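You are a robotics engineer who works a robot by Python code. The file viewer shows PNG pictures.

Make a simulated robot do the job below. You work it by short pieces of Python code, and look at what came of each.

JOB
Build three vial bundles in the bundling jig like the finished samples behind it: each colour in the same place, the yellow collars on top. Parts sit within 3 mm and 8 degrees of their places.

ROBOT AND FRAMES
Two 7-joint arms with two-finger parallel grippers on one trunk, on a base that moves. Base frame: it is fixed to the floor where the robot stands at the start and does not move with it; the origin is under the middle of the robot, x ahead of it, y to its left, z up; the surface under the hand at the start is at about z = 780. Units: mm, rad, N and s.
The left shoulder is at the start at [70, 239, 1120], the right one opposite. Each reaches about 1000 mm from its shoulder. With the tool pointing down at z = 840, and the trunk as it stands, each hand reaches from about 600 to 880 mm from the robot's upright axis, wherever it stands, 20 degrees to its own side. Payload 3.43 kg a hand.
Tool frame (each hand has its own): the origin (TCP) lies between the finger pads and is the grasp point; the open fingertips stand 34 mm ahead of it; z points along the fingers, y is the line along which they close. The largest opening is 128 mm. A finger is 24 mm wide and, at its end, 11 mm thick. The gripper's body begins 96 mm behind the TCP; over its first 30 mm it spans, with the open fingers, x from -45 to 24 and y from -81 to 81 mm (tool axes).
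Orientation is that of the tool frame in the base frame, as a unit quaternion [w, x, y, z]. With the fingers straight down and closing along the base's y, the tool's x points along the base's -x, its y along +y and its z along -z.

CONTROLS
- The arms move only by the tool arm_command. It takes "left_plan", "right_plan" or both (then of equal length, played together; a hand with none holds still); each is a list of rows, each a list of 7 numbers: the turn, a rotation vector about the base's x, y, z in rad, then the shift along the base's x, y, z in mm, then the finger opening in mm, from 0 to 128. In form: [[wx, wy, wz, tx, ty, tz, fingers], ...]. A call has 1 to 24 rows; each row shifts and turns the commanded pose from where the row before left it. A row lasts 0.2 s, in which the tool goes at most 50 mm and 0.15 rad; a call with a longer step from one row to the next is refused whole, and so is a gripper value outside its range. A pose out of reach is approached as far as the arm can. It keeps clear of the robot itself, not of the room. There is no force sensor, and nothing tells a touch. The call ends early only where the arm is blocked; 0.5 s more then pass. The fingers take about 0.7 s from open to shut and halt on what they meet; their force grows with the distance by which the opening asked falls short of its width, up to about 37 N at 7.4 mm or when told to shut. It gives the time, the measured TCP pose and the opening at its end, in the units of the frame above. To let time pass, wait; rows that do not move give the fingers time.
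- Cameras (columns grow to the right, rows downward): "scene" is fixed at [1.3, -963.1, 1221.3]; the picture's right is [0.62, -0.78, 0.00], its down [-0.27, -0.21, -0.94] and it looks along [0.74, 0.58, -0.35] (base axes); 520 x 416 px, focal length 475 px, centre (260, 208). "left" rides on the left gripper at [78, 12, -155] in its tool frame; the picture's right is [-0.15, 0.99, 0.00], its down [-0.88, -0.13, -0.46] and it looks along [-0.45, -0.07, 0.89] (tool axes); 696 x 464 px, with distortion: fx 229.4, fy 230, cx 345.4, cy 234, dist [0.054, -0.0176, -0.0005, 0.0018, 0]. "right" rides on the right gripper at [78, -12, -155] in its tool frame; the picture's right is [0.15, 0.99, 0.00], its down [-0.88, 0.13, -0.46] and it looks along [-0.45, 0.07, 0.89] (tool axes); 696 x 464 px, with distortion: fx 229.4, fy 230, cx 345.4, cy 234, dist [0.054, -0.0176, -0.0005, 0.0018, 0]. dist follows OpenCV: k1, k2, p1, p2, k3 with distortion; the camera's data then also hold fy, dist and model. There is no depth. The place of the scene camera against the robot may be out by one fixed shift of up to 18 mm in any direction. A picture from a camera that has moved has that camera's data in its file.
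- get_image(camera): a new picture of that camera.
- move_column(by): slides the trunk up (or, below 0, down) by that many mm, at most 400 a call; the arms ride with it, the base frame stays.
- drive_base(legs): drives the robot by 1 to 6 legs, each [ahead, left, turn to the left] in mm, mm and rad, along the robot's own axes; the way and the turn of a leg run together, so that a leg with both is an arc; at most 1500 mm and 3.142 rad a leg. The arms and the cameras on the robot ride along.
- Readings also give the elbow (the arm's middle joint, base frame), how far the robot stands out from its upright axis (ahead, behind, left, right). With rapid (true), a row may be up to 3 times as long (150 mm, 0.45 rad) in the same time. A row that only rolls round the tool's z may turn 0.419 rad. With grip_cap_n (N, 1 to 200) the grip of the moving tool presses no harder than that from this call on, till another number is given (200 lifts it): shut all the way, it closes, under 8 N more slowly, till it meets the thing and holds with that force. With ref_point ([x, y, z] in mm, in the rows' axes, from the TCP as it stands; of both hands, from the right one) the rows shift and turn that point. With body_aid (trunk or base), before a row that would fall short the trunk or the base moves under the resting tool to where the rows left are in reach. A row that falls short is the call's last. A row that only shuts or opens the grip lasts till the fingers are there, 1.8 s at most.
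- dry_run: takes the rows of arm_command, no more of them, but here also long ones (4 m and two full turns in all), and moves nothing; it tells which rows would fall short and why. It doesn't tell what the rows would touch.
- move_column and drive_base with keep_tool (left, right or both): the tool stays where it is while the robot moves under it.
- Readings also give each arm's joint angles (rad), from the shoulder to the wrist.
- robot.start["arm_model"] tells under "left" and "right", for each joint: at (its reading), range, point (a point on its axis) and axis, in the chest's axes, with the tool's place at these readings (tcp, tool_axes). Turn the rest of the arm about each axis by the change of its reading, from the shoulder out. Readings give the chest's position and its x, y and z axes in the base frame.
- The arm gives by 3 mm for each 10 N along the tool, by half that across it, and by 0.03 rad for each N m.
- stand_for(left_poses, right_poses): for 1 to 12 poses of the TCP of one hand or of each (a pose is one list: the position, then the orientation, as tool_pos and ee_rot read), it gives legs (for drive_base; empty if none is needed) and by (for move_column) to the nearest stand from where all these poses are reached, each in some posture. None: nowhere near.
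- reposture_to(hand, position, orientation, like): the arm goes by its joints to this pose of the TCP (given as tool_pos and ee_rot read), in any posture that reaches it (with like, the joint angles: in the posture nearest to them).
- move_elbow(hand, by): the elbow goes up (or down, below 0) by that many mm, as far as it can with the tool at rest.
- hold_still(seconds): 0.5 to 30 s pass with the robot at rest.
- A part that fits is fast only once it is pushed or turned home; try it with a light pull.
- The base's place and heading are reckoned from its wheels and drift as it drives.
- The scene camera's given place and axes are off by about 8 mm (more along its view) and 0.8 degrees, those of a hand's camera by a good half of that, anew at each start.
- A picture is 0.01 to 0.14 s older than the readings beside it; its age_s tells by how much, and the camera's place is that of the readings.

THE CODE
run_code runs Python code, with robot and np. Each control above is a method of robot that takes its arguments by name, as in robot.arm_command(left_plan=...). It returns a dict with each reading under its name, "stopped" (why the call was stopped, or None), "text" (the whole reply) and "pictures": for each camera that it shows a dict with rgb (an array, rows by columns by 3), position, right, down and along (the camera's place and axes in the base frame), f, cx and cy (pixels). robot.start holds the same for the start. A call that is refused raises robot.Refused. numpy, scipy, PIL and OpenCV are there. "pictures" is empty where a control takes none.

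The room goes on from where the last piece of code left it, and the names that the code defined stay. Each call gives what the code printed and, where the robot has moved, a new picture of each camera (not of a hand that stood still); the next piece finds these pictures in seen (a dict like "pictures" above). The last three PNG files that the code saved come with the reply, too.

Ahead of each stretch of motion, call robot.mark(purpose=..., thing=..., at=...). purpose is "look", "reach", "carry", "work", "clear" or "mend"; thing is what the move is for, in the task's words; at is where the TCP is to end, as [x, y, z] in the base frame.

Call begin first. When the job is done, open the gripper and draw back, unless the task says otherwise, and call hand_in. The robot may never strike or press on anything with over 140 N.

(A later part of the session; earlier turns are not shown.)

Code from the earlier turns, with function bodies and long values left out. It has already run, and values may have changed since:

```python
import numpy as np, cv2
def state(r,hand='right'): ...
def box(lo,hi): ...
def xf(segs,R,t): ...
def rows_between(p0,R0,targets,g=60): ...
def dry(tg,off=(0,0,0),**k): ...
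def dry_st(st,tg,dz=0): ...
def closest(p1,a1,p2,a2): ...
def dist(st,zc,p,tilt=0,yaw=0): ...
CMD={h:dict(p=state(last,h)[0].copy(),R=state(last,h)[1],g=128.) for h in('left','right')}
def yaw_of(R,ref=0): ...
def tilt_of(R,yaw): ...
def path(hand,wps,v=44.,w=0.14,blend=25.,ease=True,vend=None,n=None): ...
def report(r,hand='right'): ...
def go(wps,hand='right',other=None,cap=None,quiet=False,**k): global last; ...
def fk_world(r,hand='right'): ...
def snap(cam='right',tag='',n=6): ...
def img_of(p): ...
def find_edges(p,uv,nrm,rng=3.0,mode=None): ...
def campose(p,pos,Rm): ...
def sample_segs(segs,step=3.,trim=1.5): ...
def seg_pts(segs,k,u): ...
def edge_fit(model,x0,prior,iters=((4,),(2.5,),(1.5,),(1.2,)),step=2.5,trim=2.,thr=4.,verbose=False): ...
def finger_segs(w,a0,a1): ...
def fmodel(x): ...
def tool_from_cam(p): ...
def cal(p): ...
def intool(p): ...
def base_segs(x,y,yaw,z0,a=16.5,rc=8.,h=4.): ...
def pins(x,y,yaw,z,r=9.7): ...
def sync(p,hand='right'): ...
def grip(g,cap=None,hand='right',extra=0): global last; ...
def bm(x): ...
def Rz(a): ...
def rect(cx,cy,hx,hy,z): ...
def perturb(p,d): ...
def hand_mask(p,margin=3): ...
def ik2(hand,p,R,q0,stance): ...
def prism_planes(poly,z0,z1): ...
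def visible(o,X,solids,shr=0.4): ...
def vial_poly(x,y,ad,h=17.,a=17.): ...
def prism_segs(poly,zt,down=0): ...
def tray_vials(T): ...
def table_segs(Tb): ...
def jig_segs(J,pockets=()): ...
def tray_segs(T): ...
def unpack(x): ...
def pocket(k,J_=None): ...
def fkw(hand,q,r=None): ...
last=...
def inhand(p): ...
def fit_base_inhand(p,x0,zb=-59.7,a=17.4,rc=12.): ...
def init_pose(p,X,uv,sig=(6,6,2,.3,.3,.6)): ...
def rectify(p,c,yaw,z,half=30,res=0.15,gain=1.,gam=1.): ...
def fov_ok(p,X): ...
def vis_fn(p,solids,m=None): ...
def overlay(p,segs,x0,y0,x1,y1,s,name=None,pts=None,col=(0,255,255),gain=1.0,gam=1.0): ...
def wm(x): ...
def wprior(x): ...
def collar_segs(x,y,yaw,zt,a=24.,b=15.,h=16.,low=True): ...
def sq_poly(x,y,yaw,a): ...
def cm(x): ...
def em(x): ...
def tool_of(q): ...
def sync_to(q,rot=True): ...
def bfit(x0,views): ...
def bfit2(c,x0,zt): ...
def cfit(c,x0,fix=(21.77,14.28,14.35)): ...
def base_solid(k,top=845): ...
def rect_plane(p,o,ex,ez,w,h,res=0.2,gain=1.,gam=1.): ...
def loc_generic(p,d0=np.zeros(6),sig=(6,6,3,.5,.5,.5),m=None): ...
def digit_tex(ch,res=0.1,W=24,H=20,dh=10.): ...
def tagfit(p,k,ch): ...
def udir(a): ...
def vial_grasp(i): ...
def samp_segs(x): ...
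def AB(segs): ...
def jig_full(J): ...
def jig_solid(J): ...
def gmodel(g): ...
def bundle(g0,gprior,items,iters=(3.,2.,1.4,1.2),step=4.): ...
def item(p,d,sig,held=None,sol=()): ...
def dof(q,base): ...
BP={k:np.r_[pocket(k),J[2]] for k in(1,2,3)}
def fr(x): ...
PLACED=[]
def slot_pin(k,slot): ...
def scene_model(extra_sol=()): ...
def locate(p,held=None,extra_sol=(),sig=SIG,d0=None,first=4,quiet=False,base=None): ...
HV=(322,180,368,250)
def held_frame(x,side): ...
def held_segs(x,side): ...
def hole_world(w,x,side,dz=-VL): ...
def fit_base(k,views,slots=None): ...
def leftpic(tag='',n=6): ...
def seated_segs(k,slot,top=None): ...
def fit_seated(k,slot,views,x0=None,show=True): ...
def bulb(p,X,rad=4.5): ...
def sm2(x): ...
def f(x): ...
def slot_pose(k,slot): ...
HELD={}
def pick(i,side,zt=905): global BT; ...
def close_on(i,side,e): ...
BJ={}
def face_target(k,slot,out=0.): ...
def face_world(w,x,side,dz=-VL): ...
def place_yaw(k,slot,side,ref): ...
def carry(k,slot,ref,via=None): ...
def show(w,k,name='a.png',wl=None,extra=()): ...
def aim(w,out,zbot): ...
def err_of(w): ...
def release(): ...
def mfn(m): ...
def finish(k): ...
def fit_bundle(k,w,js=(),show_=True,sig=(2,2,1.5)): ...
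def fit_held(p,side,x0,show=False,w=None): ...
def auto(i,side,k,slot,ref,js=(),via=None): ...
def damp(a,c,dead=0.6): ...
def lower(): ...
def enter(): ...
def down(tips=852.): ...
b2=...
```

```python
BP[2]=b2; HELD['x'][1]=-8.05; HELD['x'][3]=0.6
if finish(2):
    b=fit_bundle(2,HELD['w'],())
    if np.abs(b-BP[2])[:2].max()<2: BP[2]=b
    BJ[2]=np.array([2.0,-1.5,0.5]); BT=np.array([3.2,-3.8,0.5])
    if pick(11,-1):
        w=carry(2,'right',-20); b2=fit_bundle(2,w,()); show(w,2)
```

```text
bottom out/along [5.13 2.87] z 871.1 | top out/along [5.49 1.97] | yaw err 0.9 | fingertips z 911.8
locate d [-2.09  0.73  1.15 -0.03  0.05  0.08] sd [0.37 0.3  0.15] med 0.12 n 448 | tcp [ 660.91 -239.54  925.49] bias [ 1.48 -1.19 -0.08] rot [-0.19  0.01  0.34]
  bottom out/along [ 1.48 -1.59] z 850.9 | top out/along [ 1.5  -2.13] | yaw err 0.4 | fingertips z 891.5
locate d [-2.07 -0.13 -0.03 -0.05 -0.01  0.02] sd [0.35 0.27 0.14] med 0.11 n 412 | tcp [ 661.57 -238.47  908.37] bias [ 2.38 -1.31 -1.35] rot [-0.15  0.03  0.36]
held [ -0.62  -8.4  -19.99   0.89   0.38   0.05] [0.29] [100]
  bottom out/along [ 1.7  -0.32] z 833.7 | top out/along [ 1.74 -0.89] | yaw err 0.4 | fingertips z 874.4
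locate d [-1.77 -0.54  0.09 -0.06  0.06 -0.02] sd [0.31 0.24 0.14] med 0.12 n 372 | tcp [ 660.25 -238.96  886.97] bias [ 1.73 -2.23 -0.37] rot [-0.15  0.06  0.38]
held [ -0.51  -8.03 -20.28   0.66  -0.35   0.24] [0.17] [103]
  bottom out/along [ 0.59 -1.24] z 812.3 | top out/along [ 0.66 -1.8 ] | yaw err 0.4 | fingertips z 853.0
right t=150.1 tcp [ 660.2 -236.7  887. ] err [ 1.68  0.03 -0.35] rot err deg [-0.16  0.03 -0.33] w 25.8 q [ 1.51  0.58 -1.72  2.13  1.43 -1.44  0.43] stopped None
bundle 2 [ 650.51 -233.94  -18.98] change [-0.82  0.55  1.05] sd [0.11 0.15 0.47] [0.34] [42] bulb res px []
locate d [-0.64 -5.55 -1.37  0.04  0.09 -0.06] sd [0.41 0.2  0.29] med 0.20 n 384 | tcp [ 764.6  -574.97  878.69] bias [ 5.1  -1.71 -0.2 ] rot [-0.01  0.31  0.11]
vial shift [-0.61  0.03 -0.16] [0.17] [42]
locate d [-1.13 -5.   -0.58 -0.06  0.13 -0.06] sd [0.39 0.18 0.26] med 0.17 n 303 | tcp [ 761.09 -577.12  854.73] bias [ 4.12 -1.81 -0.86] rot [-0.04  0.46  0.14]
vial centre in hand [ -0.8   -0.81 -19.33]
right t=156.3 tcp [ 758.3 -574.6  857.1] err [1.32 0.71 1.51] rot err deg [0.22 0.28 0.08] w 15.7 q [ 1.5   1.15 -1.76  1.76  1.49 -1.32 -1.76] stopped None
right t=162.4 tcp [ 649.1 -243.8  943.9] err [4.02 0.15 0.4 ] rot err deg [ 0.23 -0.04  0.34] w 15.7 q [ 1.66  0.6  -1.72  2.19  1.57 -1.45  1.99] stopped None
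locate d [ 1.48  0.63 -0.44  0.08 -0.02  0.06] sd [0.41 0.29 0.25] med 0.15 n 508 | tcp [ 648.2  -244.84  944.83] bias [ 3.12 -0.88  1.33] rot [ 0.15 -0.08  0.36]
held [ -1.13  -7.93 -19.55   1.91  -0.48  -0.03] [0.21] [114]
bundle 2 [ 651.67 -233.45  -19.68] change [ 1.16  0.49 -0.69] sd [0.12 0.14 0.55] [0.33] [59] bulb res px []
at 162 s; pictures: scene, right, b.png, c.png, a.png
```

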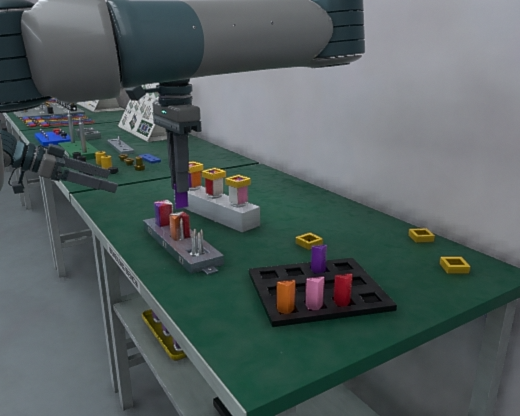

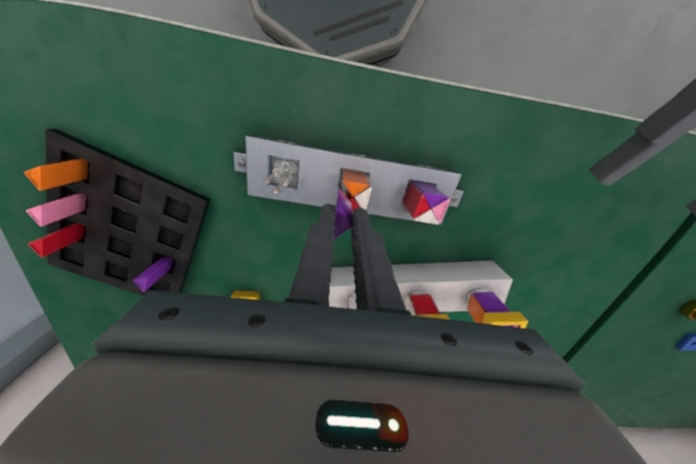

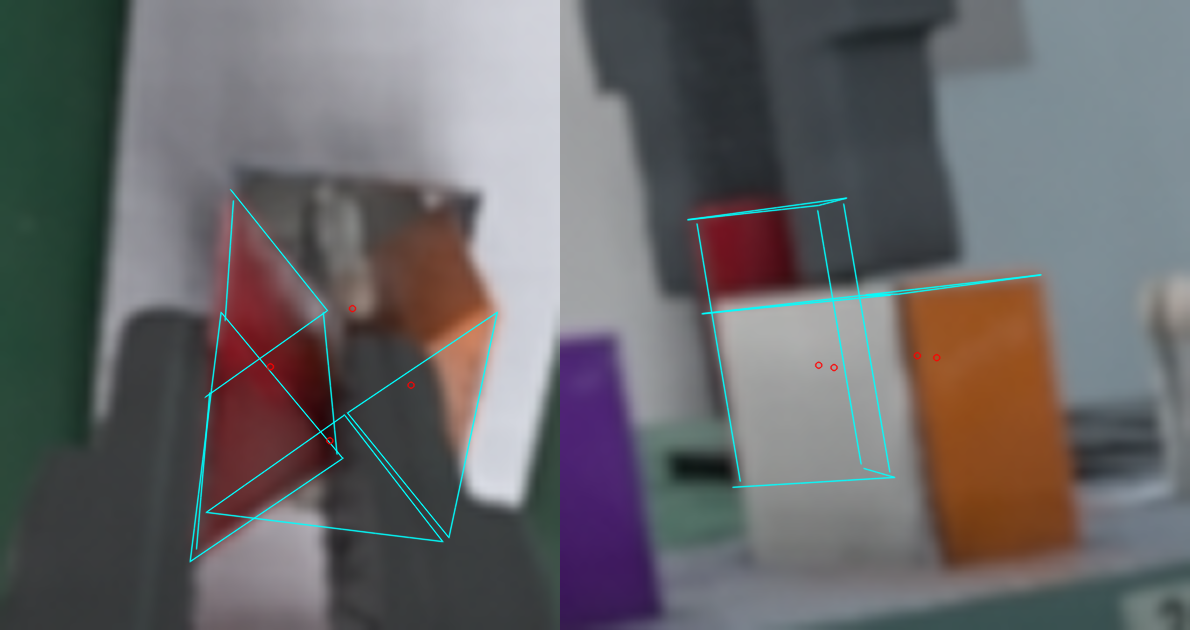

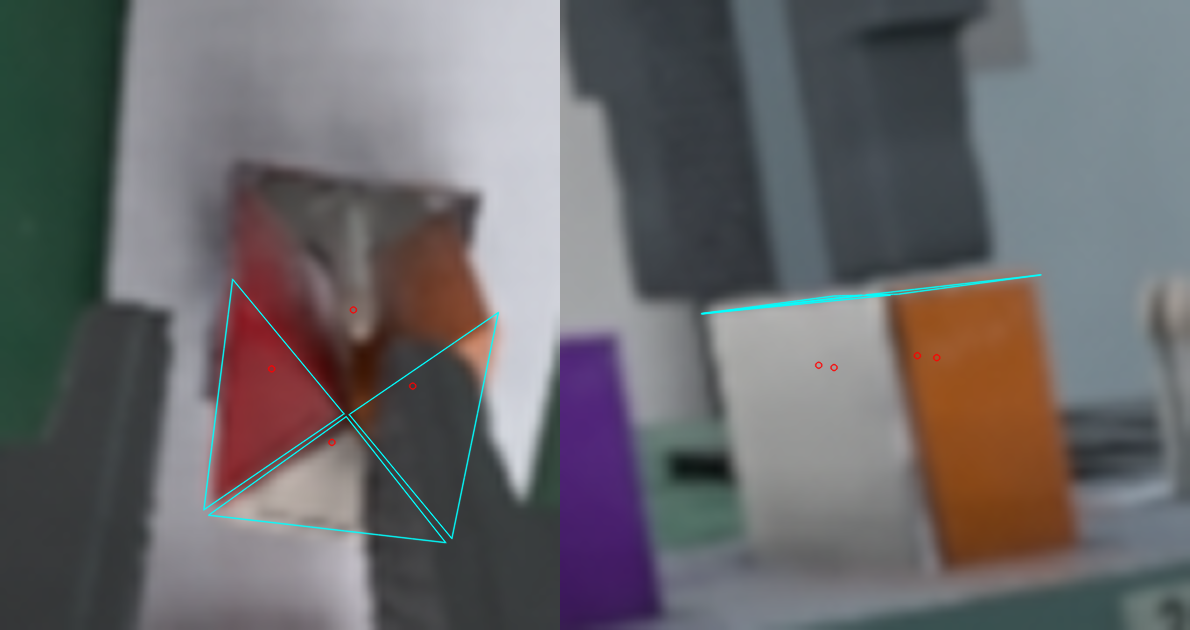

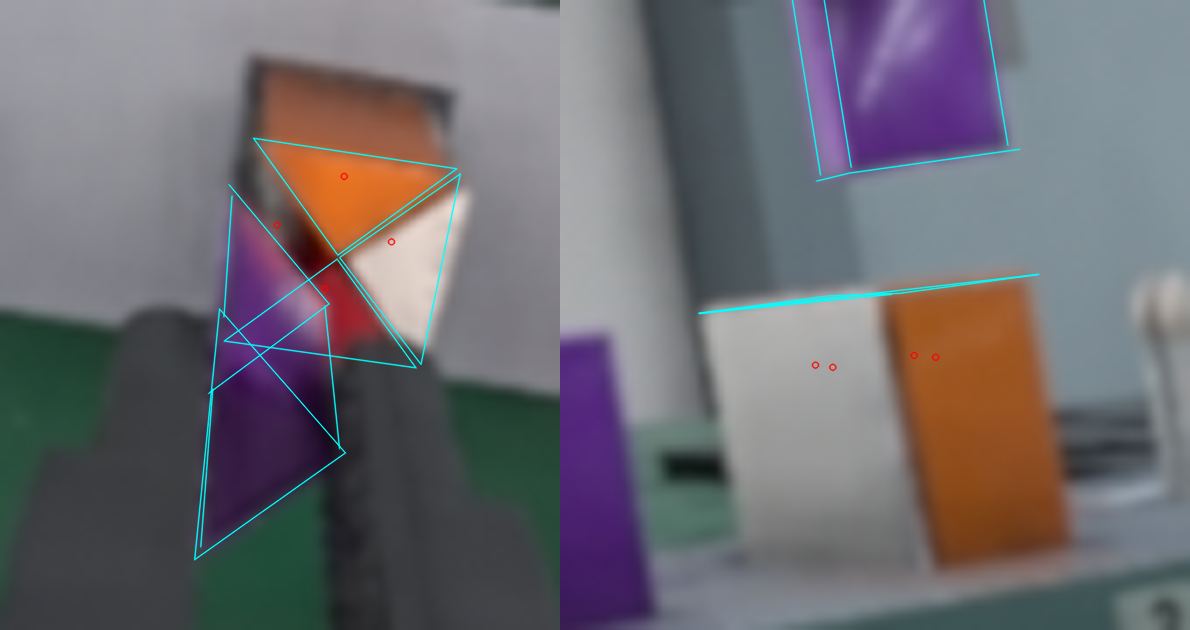

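```python
BP[2]=np.array([651.4,-233.9,-19.6]); HELD['x'][3]=0.8
if finish(2):
    BJ[3]=np.array([1.8,-1.2,0.]); BT=np.array([3.2,-3.,0.])
    i=0; g_=vial_grasp(i); p0=CMD['right']['p']
    rows,_=path('right',[((p0[0],p0[1],910),-20,0,32),((*(g_-BT[:2]),910),-40,0,36),((*(g_-BT[:2]),855),-40,0,36)])
    c=dict(CMD['right']); more=[[0,0,0,0,0,97,0],[0,0,0.2,50,130,0,0],[0,0,0.15,5,135,0,0],[0,0,0,0,0,-66,0]]
    print(robot.dry_run(right_plan=rows[:20]+more)['text'],len(rows))
```

```text
bottom out/along [1.82 0.08] z 870.8 | top out/along [ 1.96 -0.4 ] | yaw err 1.8 | fingertips z 910.8
locate d [ 1.06 -0.91  0.37  0.11 -0.07  0.01] sd [0.41 0.27 0.26] med 0.15 n 438 | tcp [ 647.48 -245.46  925.44] bias [ 2.59 -1.11  0.4 ] rot [ 0.12 -0.08  0.27]
  bottom out/along [ 2.67 -0.58] z 851.4 | top out/along [ 2.77 -1.07] | yaw err 0.3 | fingertips z 891.4
locate d [ 1.21 -0.08 -0.98  0.02  0.02  0.07] sd [0.41 0.25 0.28] med 0.17 n 365 | tcp [ 649.14 -244.61  908.48] bias [ 3.42 -1.46 -0.2 ] rot [0.05 0.02 0.27]
held [ -0.93  -7.87 -19.96   1.    -0.79   0.  ] [0.23] [98]
  bottom out/along [1.44 0.6 ] z 834.4 | top out/along [1.44 0.18] | yaw err 0.3 | fingertips z 874.5
locate d [-0.02  0.28 -0.24  0.03 -0.1   0.07] sd [0.37 0.34 0.27] med 0.12 n 255 | tcp [ 649.23 -243.38  885.08] bias [ 3.61 -0.94 -1.11] rot [ 0.17 -0.05  0.3 ]
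held [ -0.07  -7.9  -19.62   2.07  -0.42  -0.38] [0.41] [58]
  bottom out/along [0.08 0.32] z 811.0 | top out/along [ 0.21 -0.13] | yaw err 0.3 | fingertips z 851.1
right t=166.2 tcp [ 650.2 -241.6  884.3] err [ 4.58  0.84 -1.9 ] rot err deg [ 0.11 -0.02  0.13] w 25.4 q [ 1.55  0.58 -1.77  2.17  1.44 -1.4   2.02] stopped None
every row is in reach 12
at 166 s; pictures: scene, right, b.png, c.png
```

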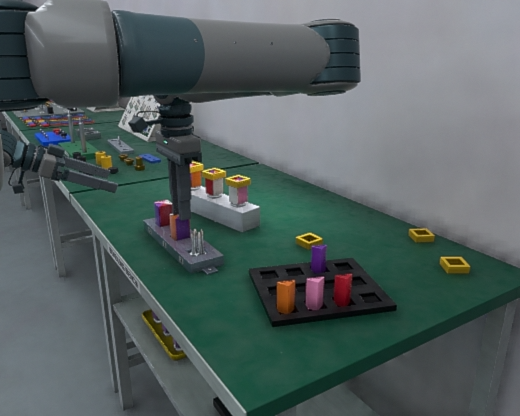

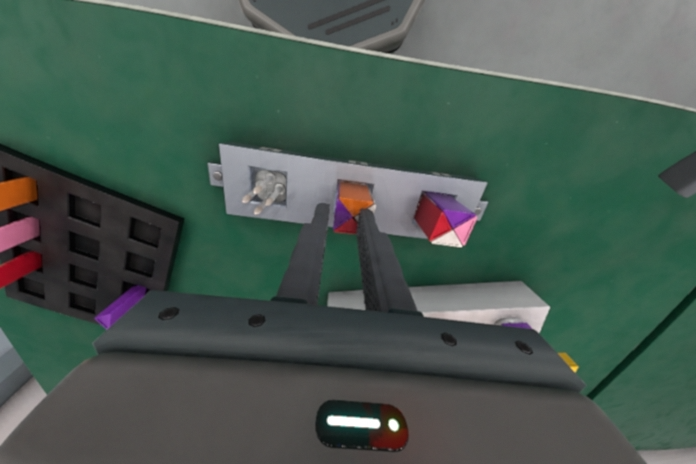

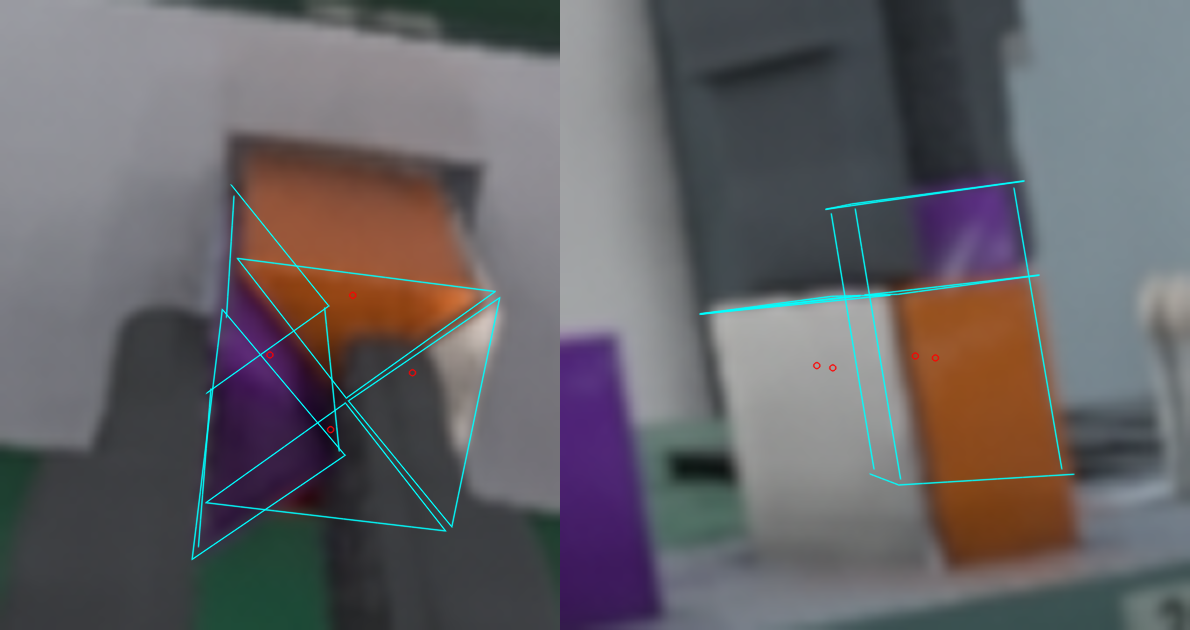

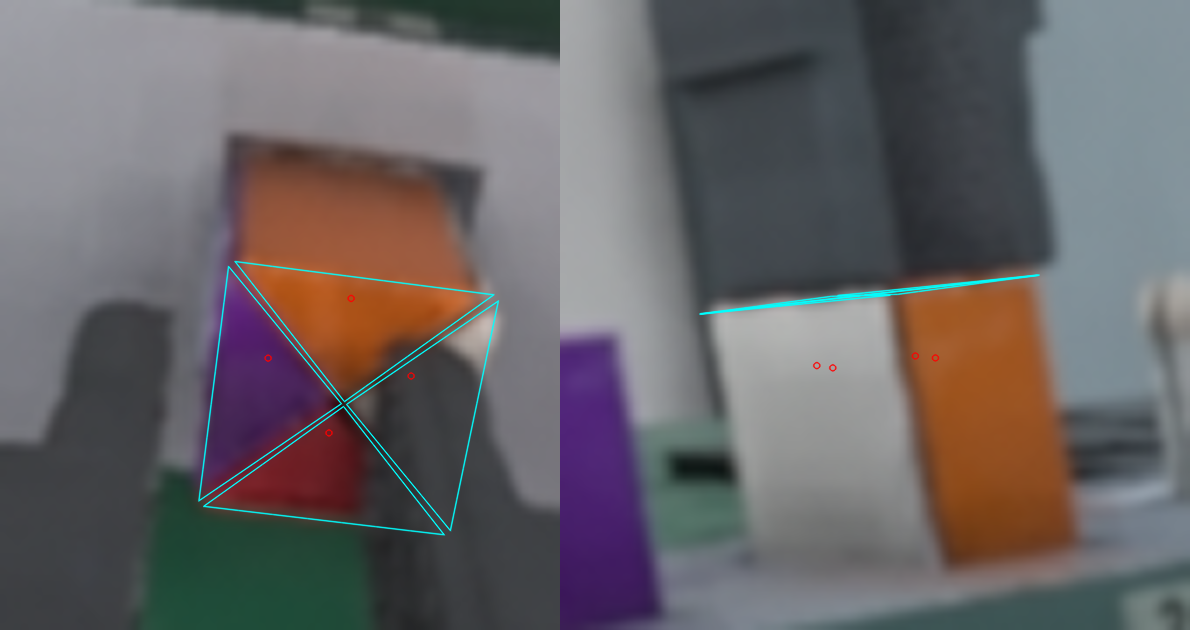

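```python
down.__defaults__=(853.,); BJ[3]=np.array([2.8,0.3,-0.5])
print(auto(0,1,3,'left',-20,(2,3),via=(622,-445)))
```

```text
locate d [ 1.86 -2.87 -0.05 -0.07 -0.14 -0.11] sd [0.25 0.41 0.28] med 0.19 n 324 | tcp [ 569.26 -577.68  878.3 ] bias [ 3.42 -5.49 -1.09] rot [-0.15 -0.12 -0.03]
vial shift [ 0.27 -0.17  0.49] [0.19] [42]
locate d [ 2.06 -3.02 -0.63 -0.12 -0.1  -0.09] sd [0.22 0.44 0.3 ] med 0.16 n 232 | tcp [ 567.9  -574.46  856.06] bias [ 1.95 -4.56 -0.41] rot [-0.24 -0.01 -0.09]
vial centre in hand [  1.67   0.29 -20.68]
right t=171.8 tcp [ 565.9 -572.1  856.2] err [-0.05 -2.19 -0.27] rot err deg [ 0.04  0.11 -0.06] w 15.6 q [ 1.5   1.5  -1.84  2.33  1.32 -1.32  1.64] stopped None
right t=175.4 tcp [ 624.5 -307.8  944.9] err [ 3.22 -2.21  0.4 ] rot err deg [0.38 0.17 0.03] w 15.6 q [ 1.68  0.77 -1.74  2.32  1.56 -1.44  1.96] stopped None
locate d [ 1.79 -0.81 -0.21  0.1   0.07  0.02] sd [0.42 0.33 0.31] med 0.16 n 466 | tcp [ 625.95 -308.19  943.36] bias [ 4.67 -2.61 -1.14] rot [0.34 0.11 0.1 ]
held [  2.12   7.89 -20.84  -0.2   -0.55  -0.08] [0.18] [84]
base 3 [ 622.15 -317.29  -20.22] change [ 0.27 -0.04 -0.5 ] res px [-0.1 -0.2  0.1  0.2] contrast [0.1, 0.14]
  bottom out/along [ 0.77 -2.64] z 868.1 | top out/along [ 0.58 -2.33] | yaw err 0.4 | fingertips z 909.4
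locate d [ 0.74 -0.2   0.87  0.03  0.    0.07] sd [0.4  0.3  0.31] med 0.17 n 424 | tcp [ 624.23 -306.45  929.2 ] bias [ 4.47 -2.92  0.45] rot [0.34 0.06 0.43]
  bottom out/along [ 1.84 -0.48] z 853.9 | top out/along [ 1.63 -0.12] | yaw err 0.4 | fingertips z 895.2
locate d [ 0.9  -0.99 -0.21  0.03  0.04 -0.  ] sd [0.35 0.27 0.3 ] med 0.19 n 387 | tcp [ 621.4  -306.12  909.12] bias [ 2.24 -1.88 -0.73] rot [0.32 0.05 0.41]
held [  2.29   7.91 -20.92  -0.42  -0.85   0.1 ] [0.18] [86]
  bottom out/along [1.15 2.27] z 833.8 | top out/along [0.95 2.64] | yaw err 0.4 | fingertips z 875.1
locate d [ 0.56 -0.17 -0.43 -0.    0.05 -0.02] sd [0.31 0.23 0.29] med 0.20 n 361 | tcp [ 621.68 -306.76  886.58] bias [ 1.51 -1.65 -1.15] rot [0.31 0.15 0.4 ]
held [  2.08   7.88 -20.76  -0.73   0.2   -0.11] [0.17] [87]
  bottom out/along [0.58 1.9 ] z 811.3 | top out/along [0.43 2.18] | yaw err 0.4 | fingertips z 852.6
right t=179.4 tcp [ 620.5 -305.3  885.6] err [ 0.33 -0.19 -2.13] rot err deg [-0.02 -0.11  0.01] w 25.6 q [ 1.55  0.75 -1.8   2.31  1.39 -1.4   2.  ] stopped None
True
at 179 s; pictures: scene, right, a.png, b.png, c.png
```

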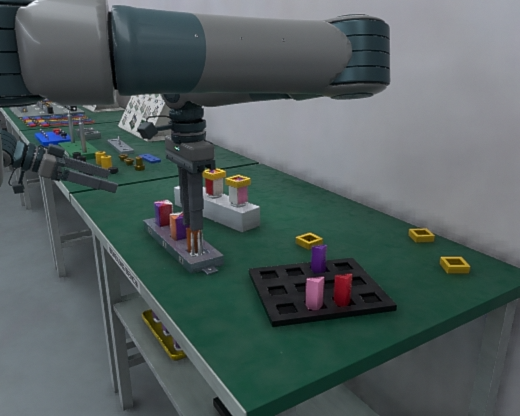

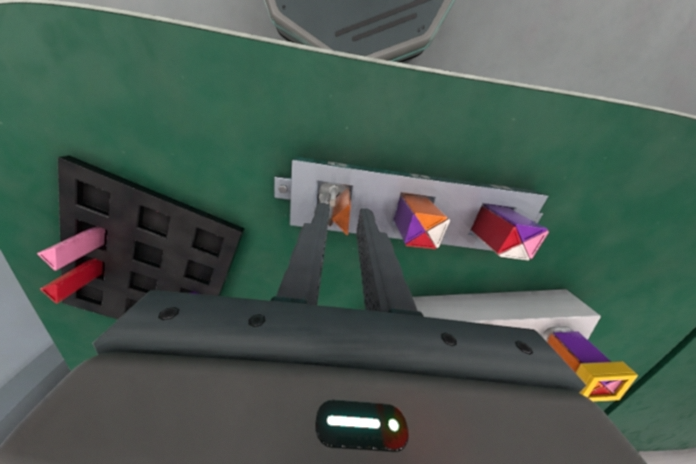

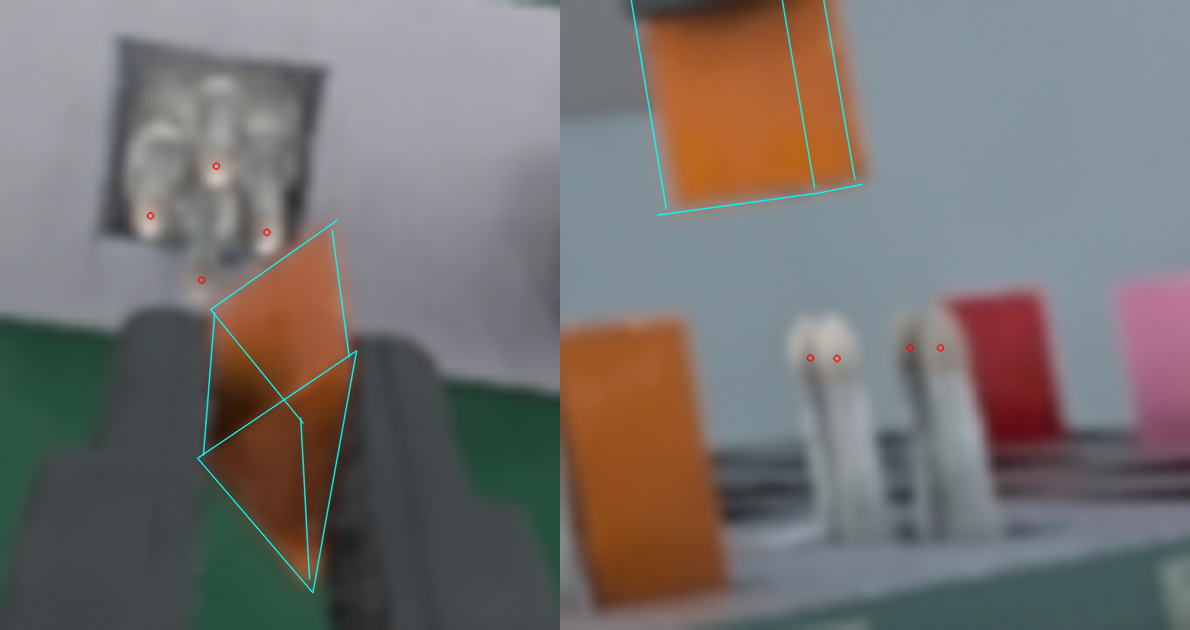

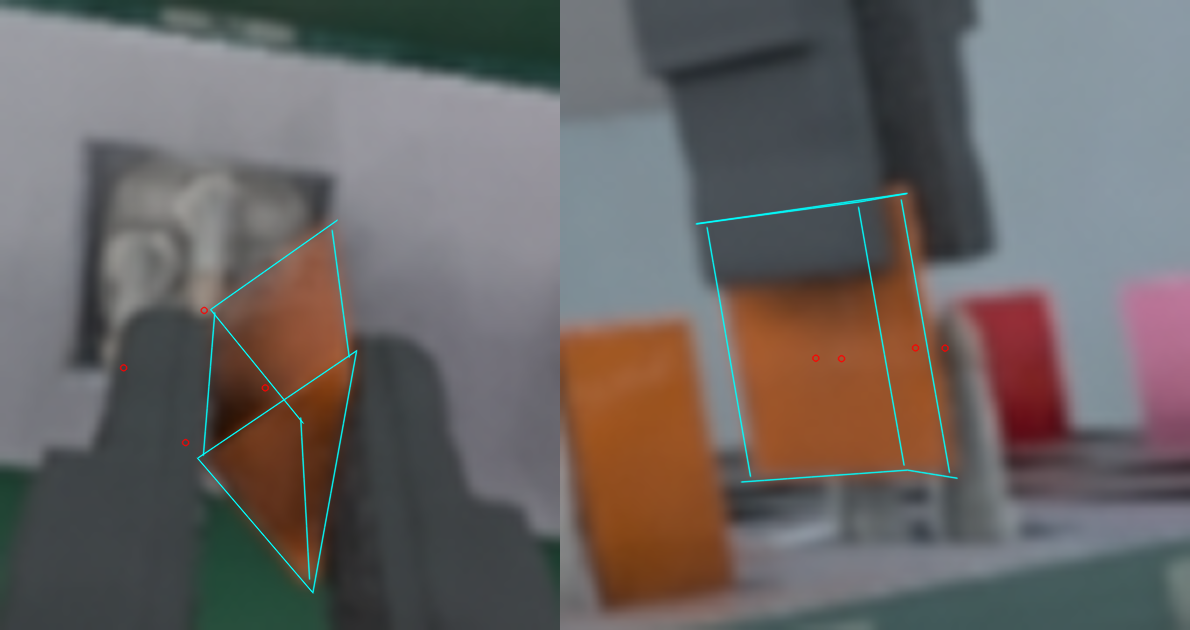

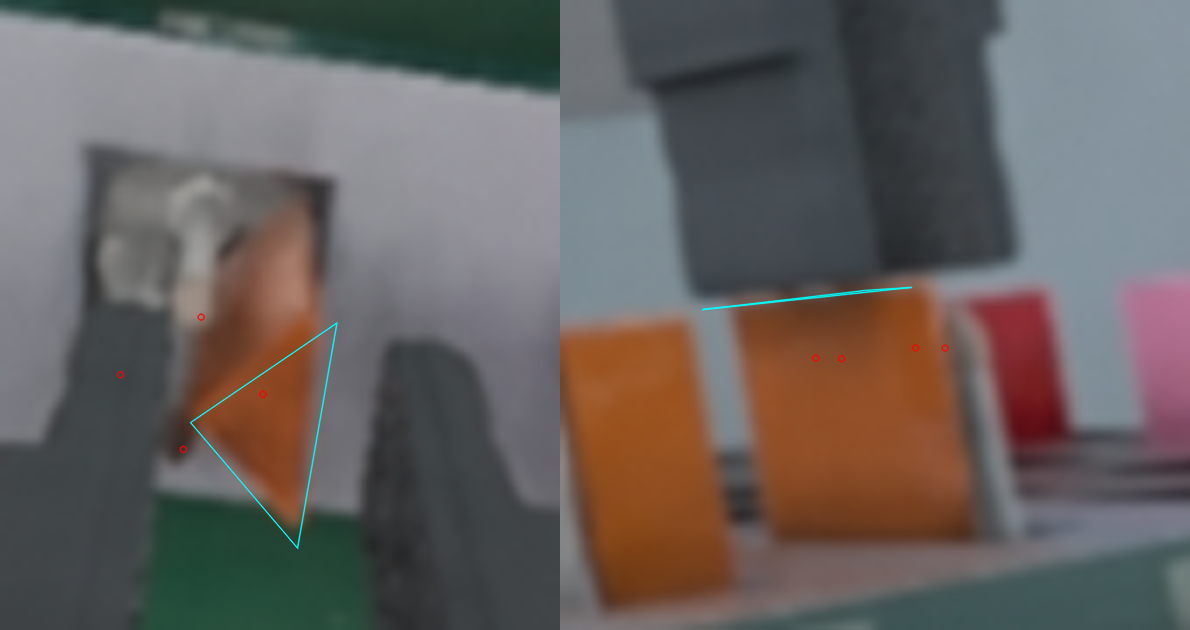

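```python
BP[3][:2]+=Rz(-20)[:2,:2]@[-1.8,-1.0]; BJ[3]=np.array([2.0,-1.3,0.]); BT=np.array([3.,-3.6,-0.3])
if pick(2,1):
    w=carry(3,'front',70); b=fit_base(3,[(w,(0,2,3))]); b2=fit_bundle(3,w,()); show(w,3)
    overlay(w,[],315,165,365,215,14,'b.png')
```

```text
locate d [ 1.95 -2.72 -0.28 -0.02 -0.11 -0.16] sd [0.32 0.4  0.38] med 0.19 n 215 | tcp [ 648.09 -637.16  879.78] bias [ 4.01 -2.09  0.09] rot [-0.08  0.01  0.03]
vial shift [ 0.28 -0.04 -0.08] [0.11] [40]
locate d [ 2.35 -2.6  -1.35 -0.02  0.01 -0.09] sd [0.26 0.33 0.37] med 0.20 n 197 | tcp [ 646.87 -639.1   853.47] bias [ 3.52 -2.49 -1.83] rot [-0.07  0.21  0.05]
vial centre in hand [  0.16   0.67 -18.08]
right t=184.8 tcp [ 645.6 -637.4  854.6] err [ 2.26 -0.79 -0.7 ] rot err deg [0.22 0.28 0.16] w 15.6 q [ 1.46  1.45 -1.77  2.02  1.43 -1.3   1.34] stopped None
right t=189.7 tcp [ 608.8 -313.1  943.5] err [ 2.11 -0.5  -0.5 ] rot err deg [-0.04  0.25 -0.14] w 15.5 q [ 1.66  0.79 -1.75  2.37  1.54 -1.45  0.44] stopped None
locate d [-2.24 -0.47  0.   -0.14  0.05 -0.03] sd [0.54 0.42 0.4 ] med 0.11 n 340 | tcp [ 608.89 -315.76  943.28] bias [ 2.19 -3.16 -0.72] rot [-0.05  0.17 -0.15]
held [  0.45   8.1  -18.61   0.76  -0.44  -0.04] [0.15] [91]
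base 3 [ 620.91 -316.92  -19.91] change [0.8  0.7  0.31] res px [-1.   0.   1.4  1.6  0.  -2.2] contrast [0.32, 0.32, 0.34]
bundle 3 [ 619.89 -318.61  -19.68] change [-0.22 -1.    0.54] sd [0.38 0.4  1.44] [0.14] [5] bulb res px []
at 190 s; pictures: scene, right, a.png, b.png
```

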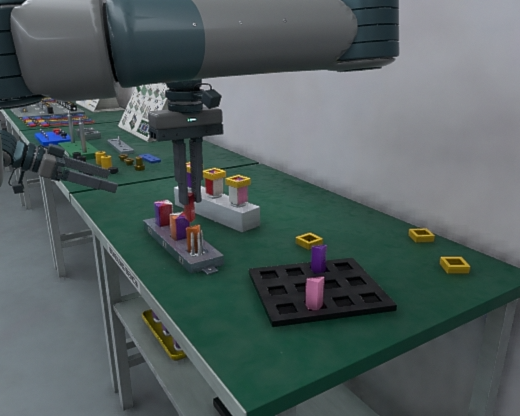

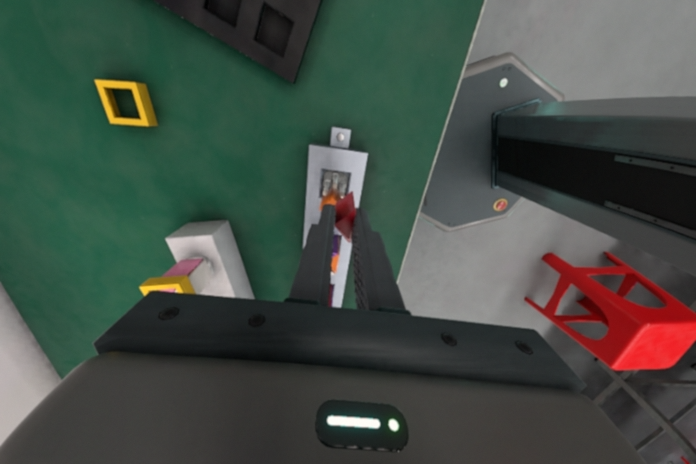

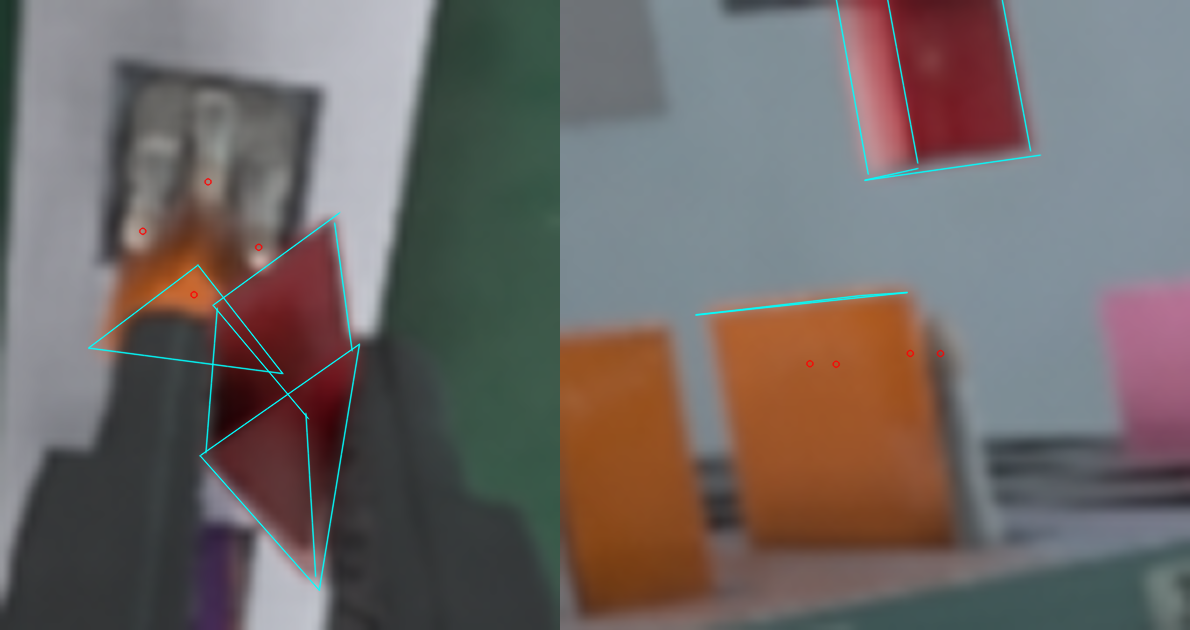

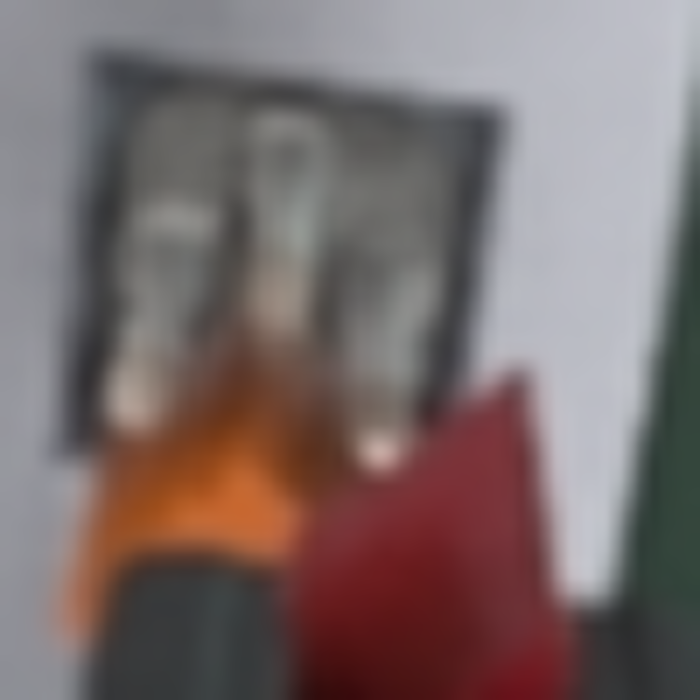

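```python
BP[3][:2]+=[0.2,0.0]
if finish(3):
    b=fit_bundle(3,HELD['w'],())
    if np.abs(b-BP[3])[:2].max()<2: BP[3][:2]=(BP[3][:2]+b[:2])/2
    BJ[3]=np.array([3.,-2.2,0.5]); BT=np.array([4.2,-2.5,-0.3])
    if pick(10,-1):
        w=carry(3,'back',70); b2=fit_bundle(3,w,()); show(w,3)
```

```text
bottom out/along [2.31 1.51] z 870.2 | top out/along [2.22 1.83] | yaw err 0.6 | fingertips z 909.3
locate d [-1.64 -1.63  0.66 -0.07  0.02 -0.18] sd [0.52 0.38 0.42] med 0.11 n 304 | tcp [ 609.25 -314.39  924.92] bias [ 2.33 -2.75 -1.19] rot [-0.06  0.18  0.28]
  bottom out/along [2.45 0.12] z 851.8 | top out/along [2.35 0.42] | yaw err 0.6 | fingertips z 890.9
locate d [-1.49 -1.38 -0.85 -0.07  0.13  0.03] sd [0.48 0.35 0.41] med 0.11 n 270 | tcp [ 611.61 -315.    907.77] bias [ 3.48 -2.99 -1.52] rot [-0.09  0.23  0.31]
held [  0.59   8.13 -19.     0.7   -1.45  -0.01] [0.11] [92]
  bottom out/along [ 0.08 -0.08] z 834.7 | top out/along [-0.06  0.19] | yaw err 0.6 | fingertips z 873.8
locate d [-0.81 -0.71 -0.7  -0.11  0.07 -0.03] sd [0.42 0.3  0.38] med 0.10 n 248 | tcp [ 611.81 -314.49  886.42] bias [ 3.8  -2.49 -2.09] rot [-0.07  0.24  0.29]
held [  0.46   8.18 -18.7    0.75  -0.87   0.37] [0.16] [87]
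  bottom out/along [ 0.08 -0.63] z 813.3 | top out/along [-0.07 -0.36] | yaw err 0.6 | fingertips z 852.4
right t=193.7 tcp [ 611.9 -310.7  886.6] err [ 3.89  1.3  -1.92] rot err deg [-0.2   0.28  0.35] w 25.5 q [ 1.56  0.77 -1.81  2.34  1.39 -1.4   0.45] stopped None
bundle 3 [ 620.44 -318.07  -20.49] change [ 0.13 -0.46 -0.27] sd [0.09 0.15 0.5 ] [0.12] [42] bulb res px []
locate d [-0.22 -3.9  -0.1  -0.01  0.07  0.1 ] sd [0.4  0.2  0.22] med 0.14 n 314 | tcp [ 725.14 -547.16  879.64] bias [ 5.79 -4.26 -0.04] rot [-0.15 -0.05  0.38]
vial shift [-0.25  0.06  0.36] [0.13] [43]
locate d [-0.19 -3.2  -0.15 -0.1   0.07  0.01] sd [0.34 0.15 0.18] med 0.14 n 267 | tcp [ 722.39 -546.03  853.9 ] bias [ 4.84 -4.91 -1.53] rot [-0.19  0.24  0.37]
vial centre in hand [ -0.34  -1.2  -18.51]
right t=199.5 tcp [ 719.8 -542.5  854.1] err [ 2.24 -1.38 -1.33] rot err deg [-0.21  0.44  0.39] w 15.4 q [ 1.53  1.17 -1.83  1.92  1.45 -1.3  -1.61] stopped None
right t=203.0 tcp [ 630.4 -321.7  943.3] err [ 1.75 -1.95 -0.2 ] rot err deg [0.06 0.32 0.18] w 15.4 q [ 1.63  0.81 -1.74  2.3   1.53 -1.45  0.35] stopped None
locate d [-1.17 -1.37  0.53 -0.1   0.04 -0.01] sd [0.57 0.47 0.35] med 0.12 n 301 | tcp [ 631.06 -324.12  943.25] bias [ 2.41 -4.37 -0.25] rot [-0.06  0.35  0.07]
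held [ -0.7   -8.9  -18.37   1.69   0.18   0.01] [0.24] [99]
bundle 3 [ 620.38 -317.88  -20.21] change [-0.   -0.03  0.01] sd [0.16 0.24 0.8 ] [0.09] [24] bulb res px []
at 203 s; pictures: scene, right, b.png, c.png, a.png
```

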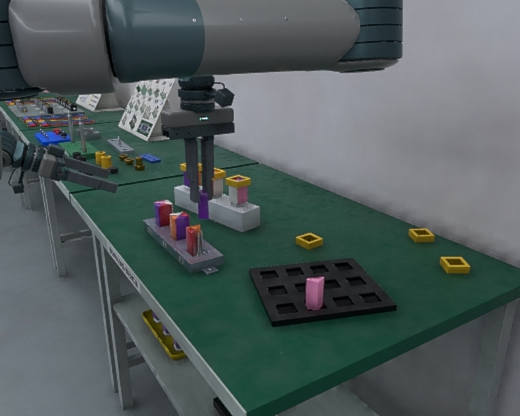

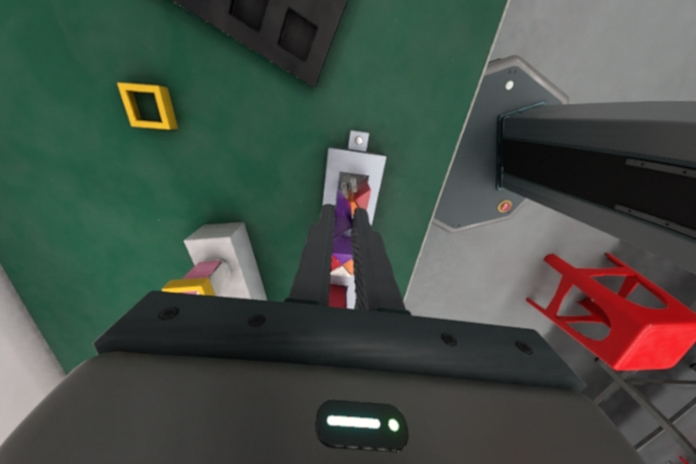

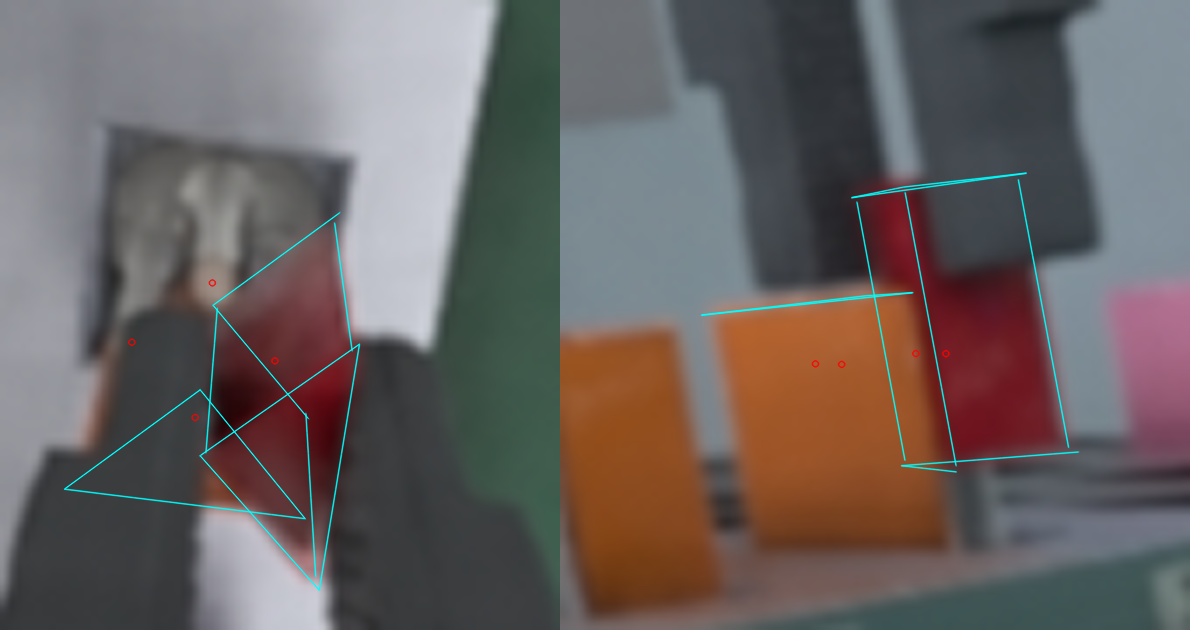

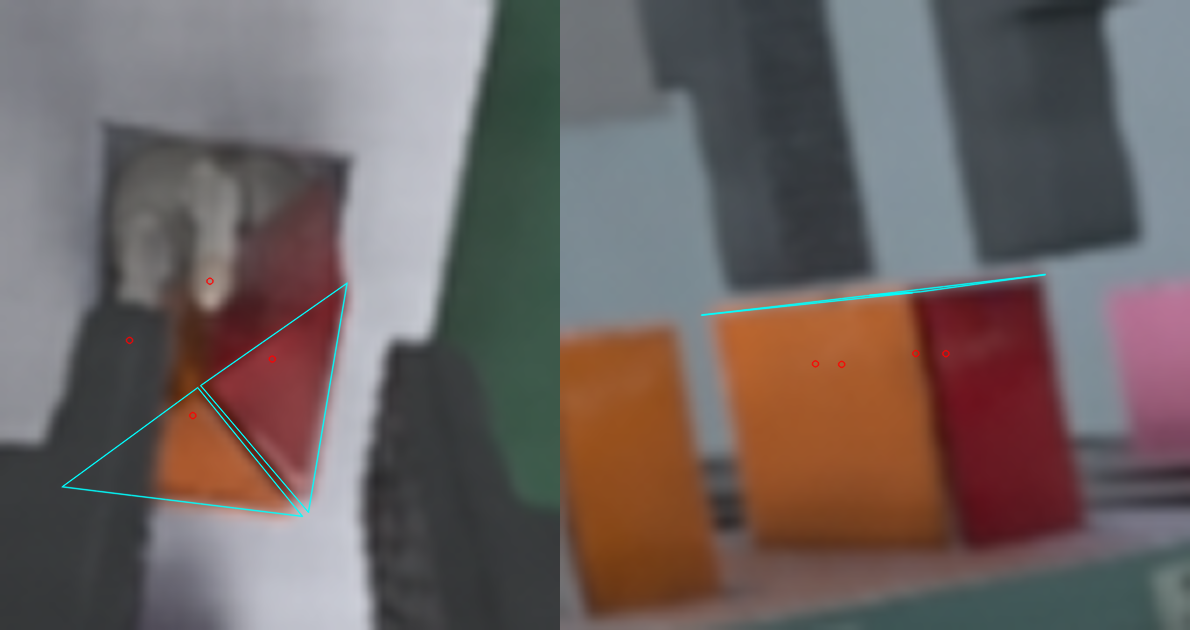

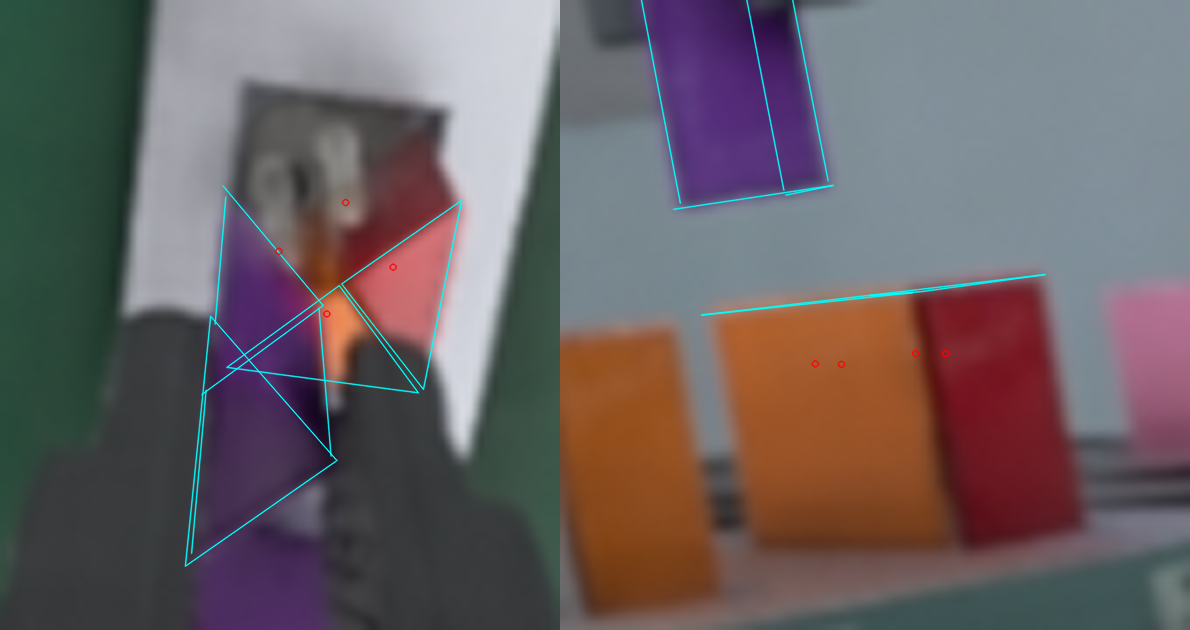

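```python
HELD['x'][1]=-8.1; HELD['x'][3]=0.6
if finish(3):
    b=fit_bundle(3,HELD['w'],())
    if np.abs(b-BP[3])[:2].max()<2: BP[3][:2]=(BP[3][:2]+b[:2])/2
    BJ[3]=np.array([3.5,-2.5,0.]); BT=np.array([3.8,-4.5,0.])
    if pick(1,-1):
        w=carry(3,'right',-20,via=(625,-460)); b2=fit_bundle(3,w,()); show(w,3)
    else: overlay(HELD.get('at',HELD['hover']),scene_model()[0],200,100,500,320,4,'a.png')
```

```text
bottom out/along [ 2.59 -3.26] z 870.3 | top out/along [ 2.9  -2.91] | yaw err 0.7 | fingertips z 909.3
locate d [-2.36 -0.81  0.35 -0.12  0.08  0.05] sd [0.55 0.42 0.35] med 0.12 n 283 | tcp [ 631.58 -320.91  925.73] bias [ 2.08 -3.68  0.27] rot [0.24 0.06 0.14]
  bottom out/along [2.19 0.35] z 852.8 | top out/along [2.33 0.34] | yaw err 0.2 | fingertips z 891.7
locate d [-1.57  0.13 -0.41 -0.06  0.03 -0.02] sd [0.52 0.38 0.35] med 0.10 n 252 | tcp [ 631.63 -321.32  907.24] bias [ 3.25 -4.25 -0.38] rot [0.21 0.11 0.15]
held [ -0.59  -8.6  -18.28   0.4    0.57   0.23] [0.38] [96]
  bottom out/along [ 2.33 -0.06] z 834.3 | top out/along [ 2.51 -0.04] | yaw err 0.2 | fingertips z 873.2
locate d [-1.83 -1.16 -0.57 -0.04  0.07 -0.03] sd [0.46 0.35 0.34] med 0.09 n 232 | tcp [ 629.38 -321.92  887.07] bias [ 2.03 -5.27 -0.32] rot [0.22 0.17 0.1 ]
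held [ -0.7   -8.18 -18.3    1.01  -0.39   0.19] [0.25] [96]
  bottom out/along [ 0.35 -1.43] z 814.2 | top out/along [ 0.58 -1.39] | yaw err 0.2 | fingertips z 853.1
right t=207.0 tcp [ 628.4 -319.4  888. ] err [ 1.05 -2.75  0.62] rot err deg [0.28 0.2  0.24] w 25.6 q [ 1.54  0.79 -1.78  2.29  1.4  -1.41  0.38] stopped None
bundle 3 [ 619.72 -317.51  -23.5 ] change [-0.66  0.33 -3.28] sd [0.13 0.14 0.48] [0.32] [44] bulb res px []
locate d [-1.85 -5.39  0.24 -0.05 -0.01 -0.03] sd [0.52 0.31 0.47] med 0.11 n 219 | tcp [ 609.15 -608.98  879.63] bias [ 4.88 -6.63  0.25] rot [0.03 0.23 0.17]
vial shift [0.05 0.07 0.67] [0.2] [44]
locate d [-1.57 -4.41 -0.05 -0.09  0.03 -0.09] sd [0.52 0.28 0.46] med 0.11 n 166 | tcp [ 608.47 -606.01  855.69] bias [ 5.16 -5.8   0.55] rot [0.17 0.28 0.07]
vial centre in hand [ -0.42   0.81 -20.31]
right t=213.0 tcp [ 607.4 -601.2  856.2] err [ 4.09 -0.99  1.06] rot err deg [-0.07  0.15  0.08] w 15.3 q [ 1.49  1.48 -1.82  2.18  1.37 -1.31 -1.66] stopped None
right t=218.8 tcp [ 616.2 -326.3  944.1] err [3.69 0.18 0.1 ] rot err deg [0.02 0.11 0.41] w 15.3 q [ 1.67  0.82 -1.75  2.36  1.54 -1.44  1.95] stopped None
locate d [ 2.12 -0.39  0.42 -0.06 -0.03 -0.08] sd [0.45 0.53 0.49] med 0.15 n 415 | tcp [ 616.49 -326.43  943.82] bias [ 3.98  0.05 -0.18] rot [0.13 0.12 0.45]
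held [ -0.83  -7.87 -19.79   2.74   0.41   0.19] [0.22] [107]
bundle 3 [ 620.65 -317.72  -21.05] change [ 0.6  -0.04 -0.83] sd [0.13 0.13 0.54] [0.22] [56] bulb res px []
at 219 s; pictures: scene, right, b.png, c.png, a.png
```

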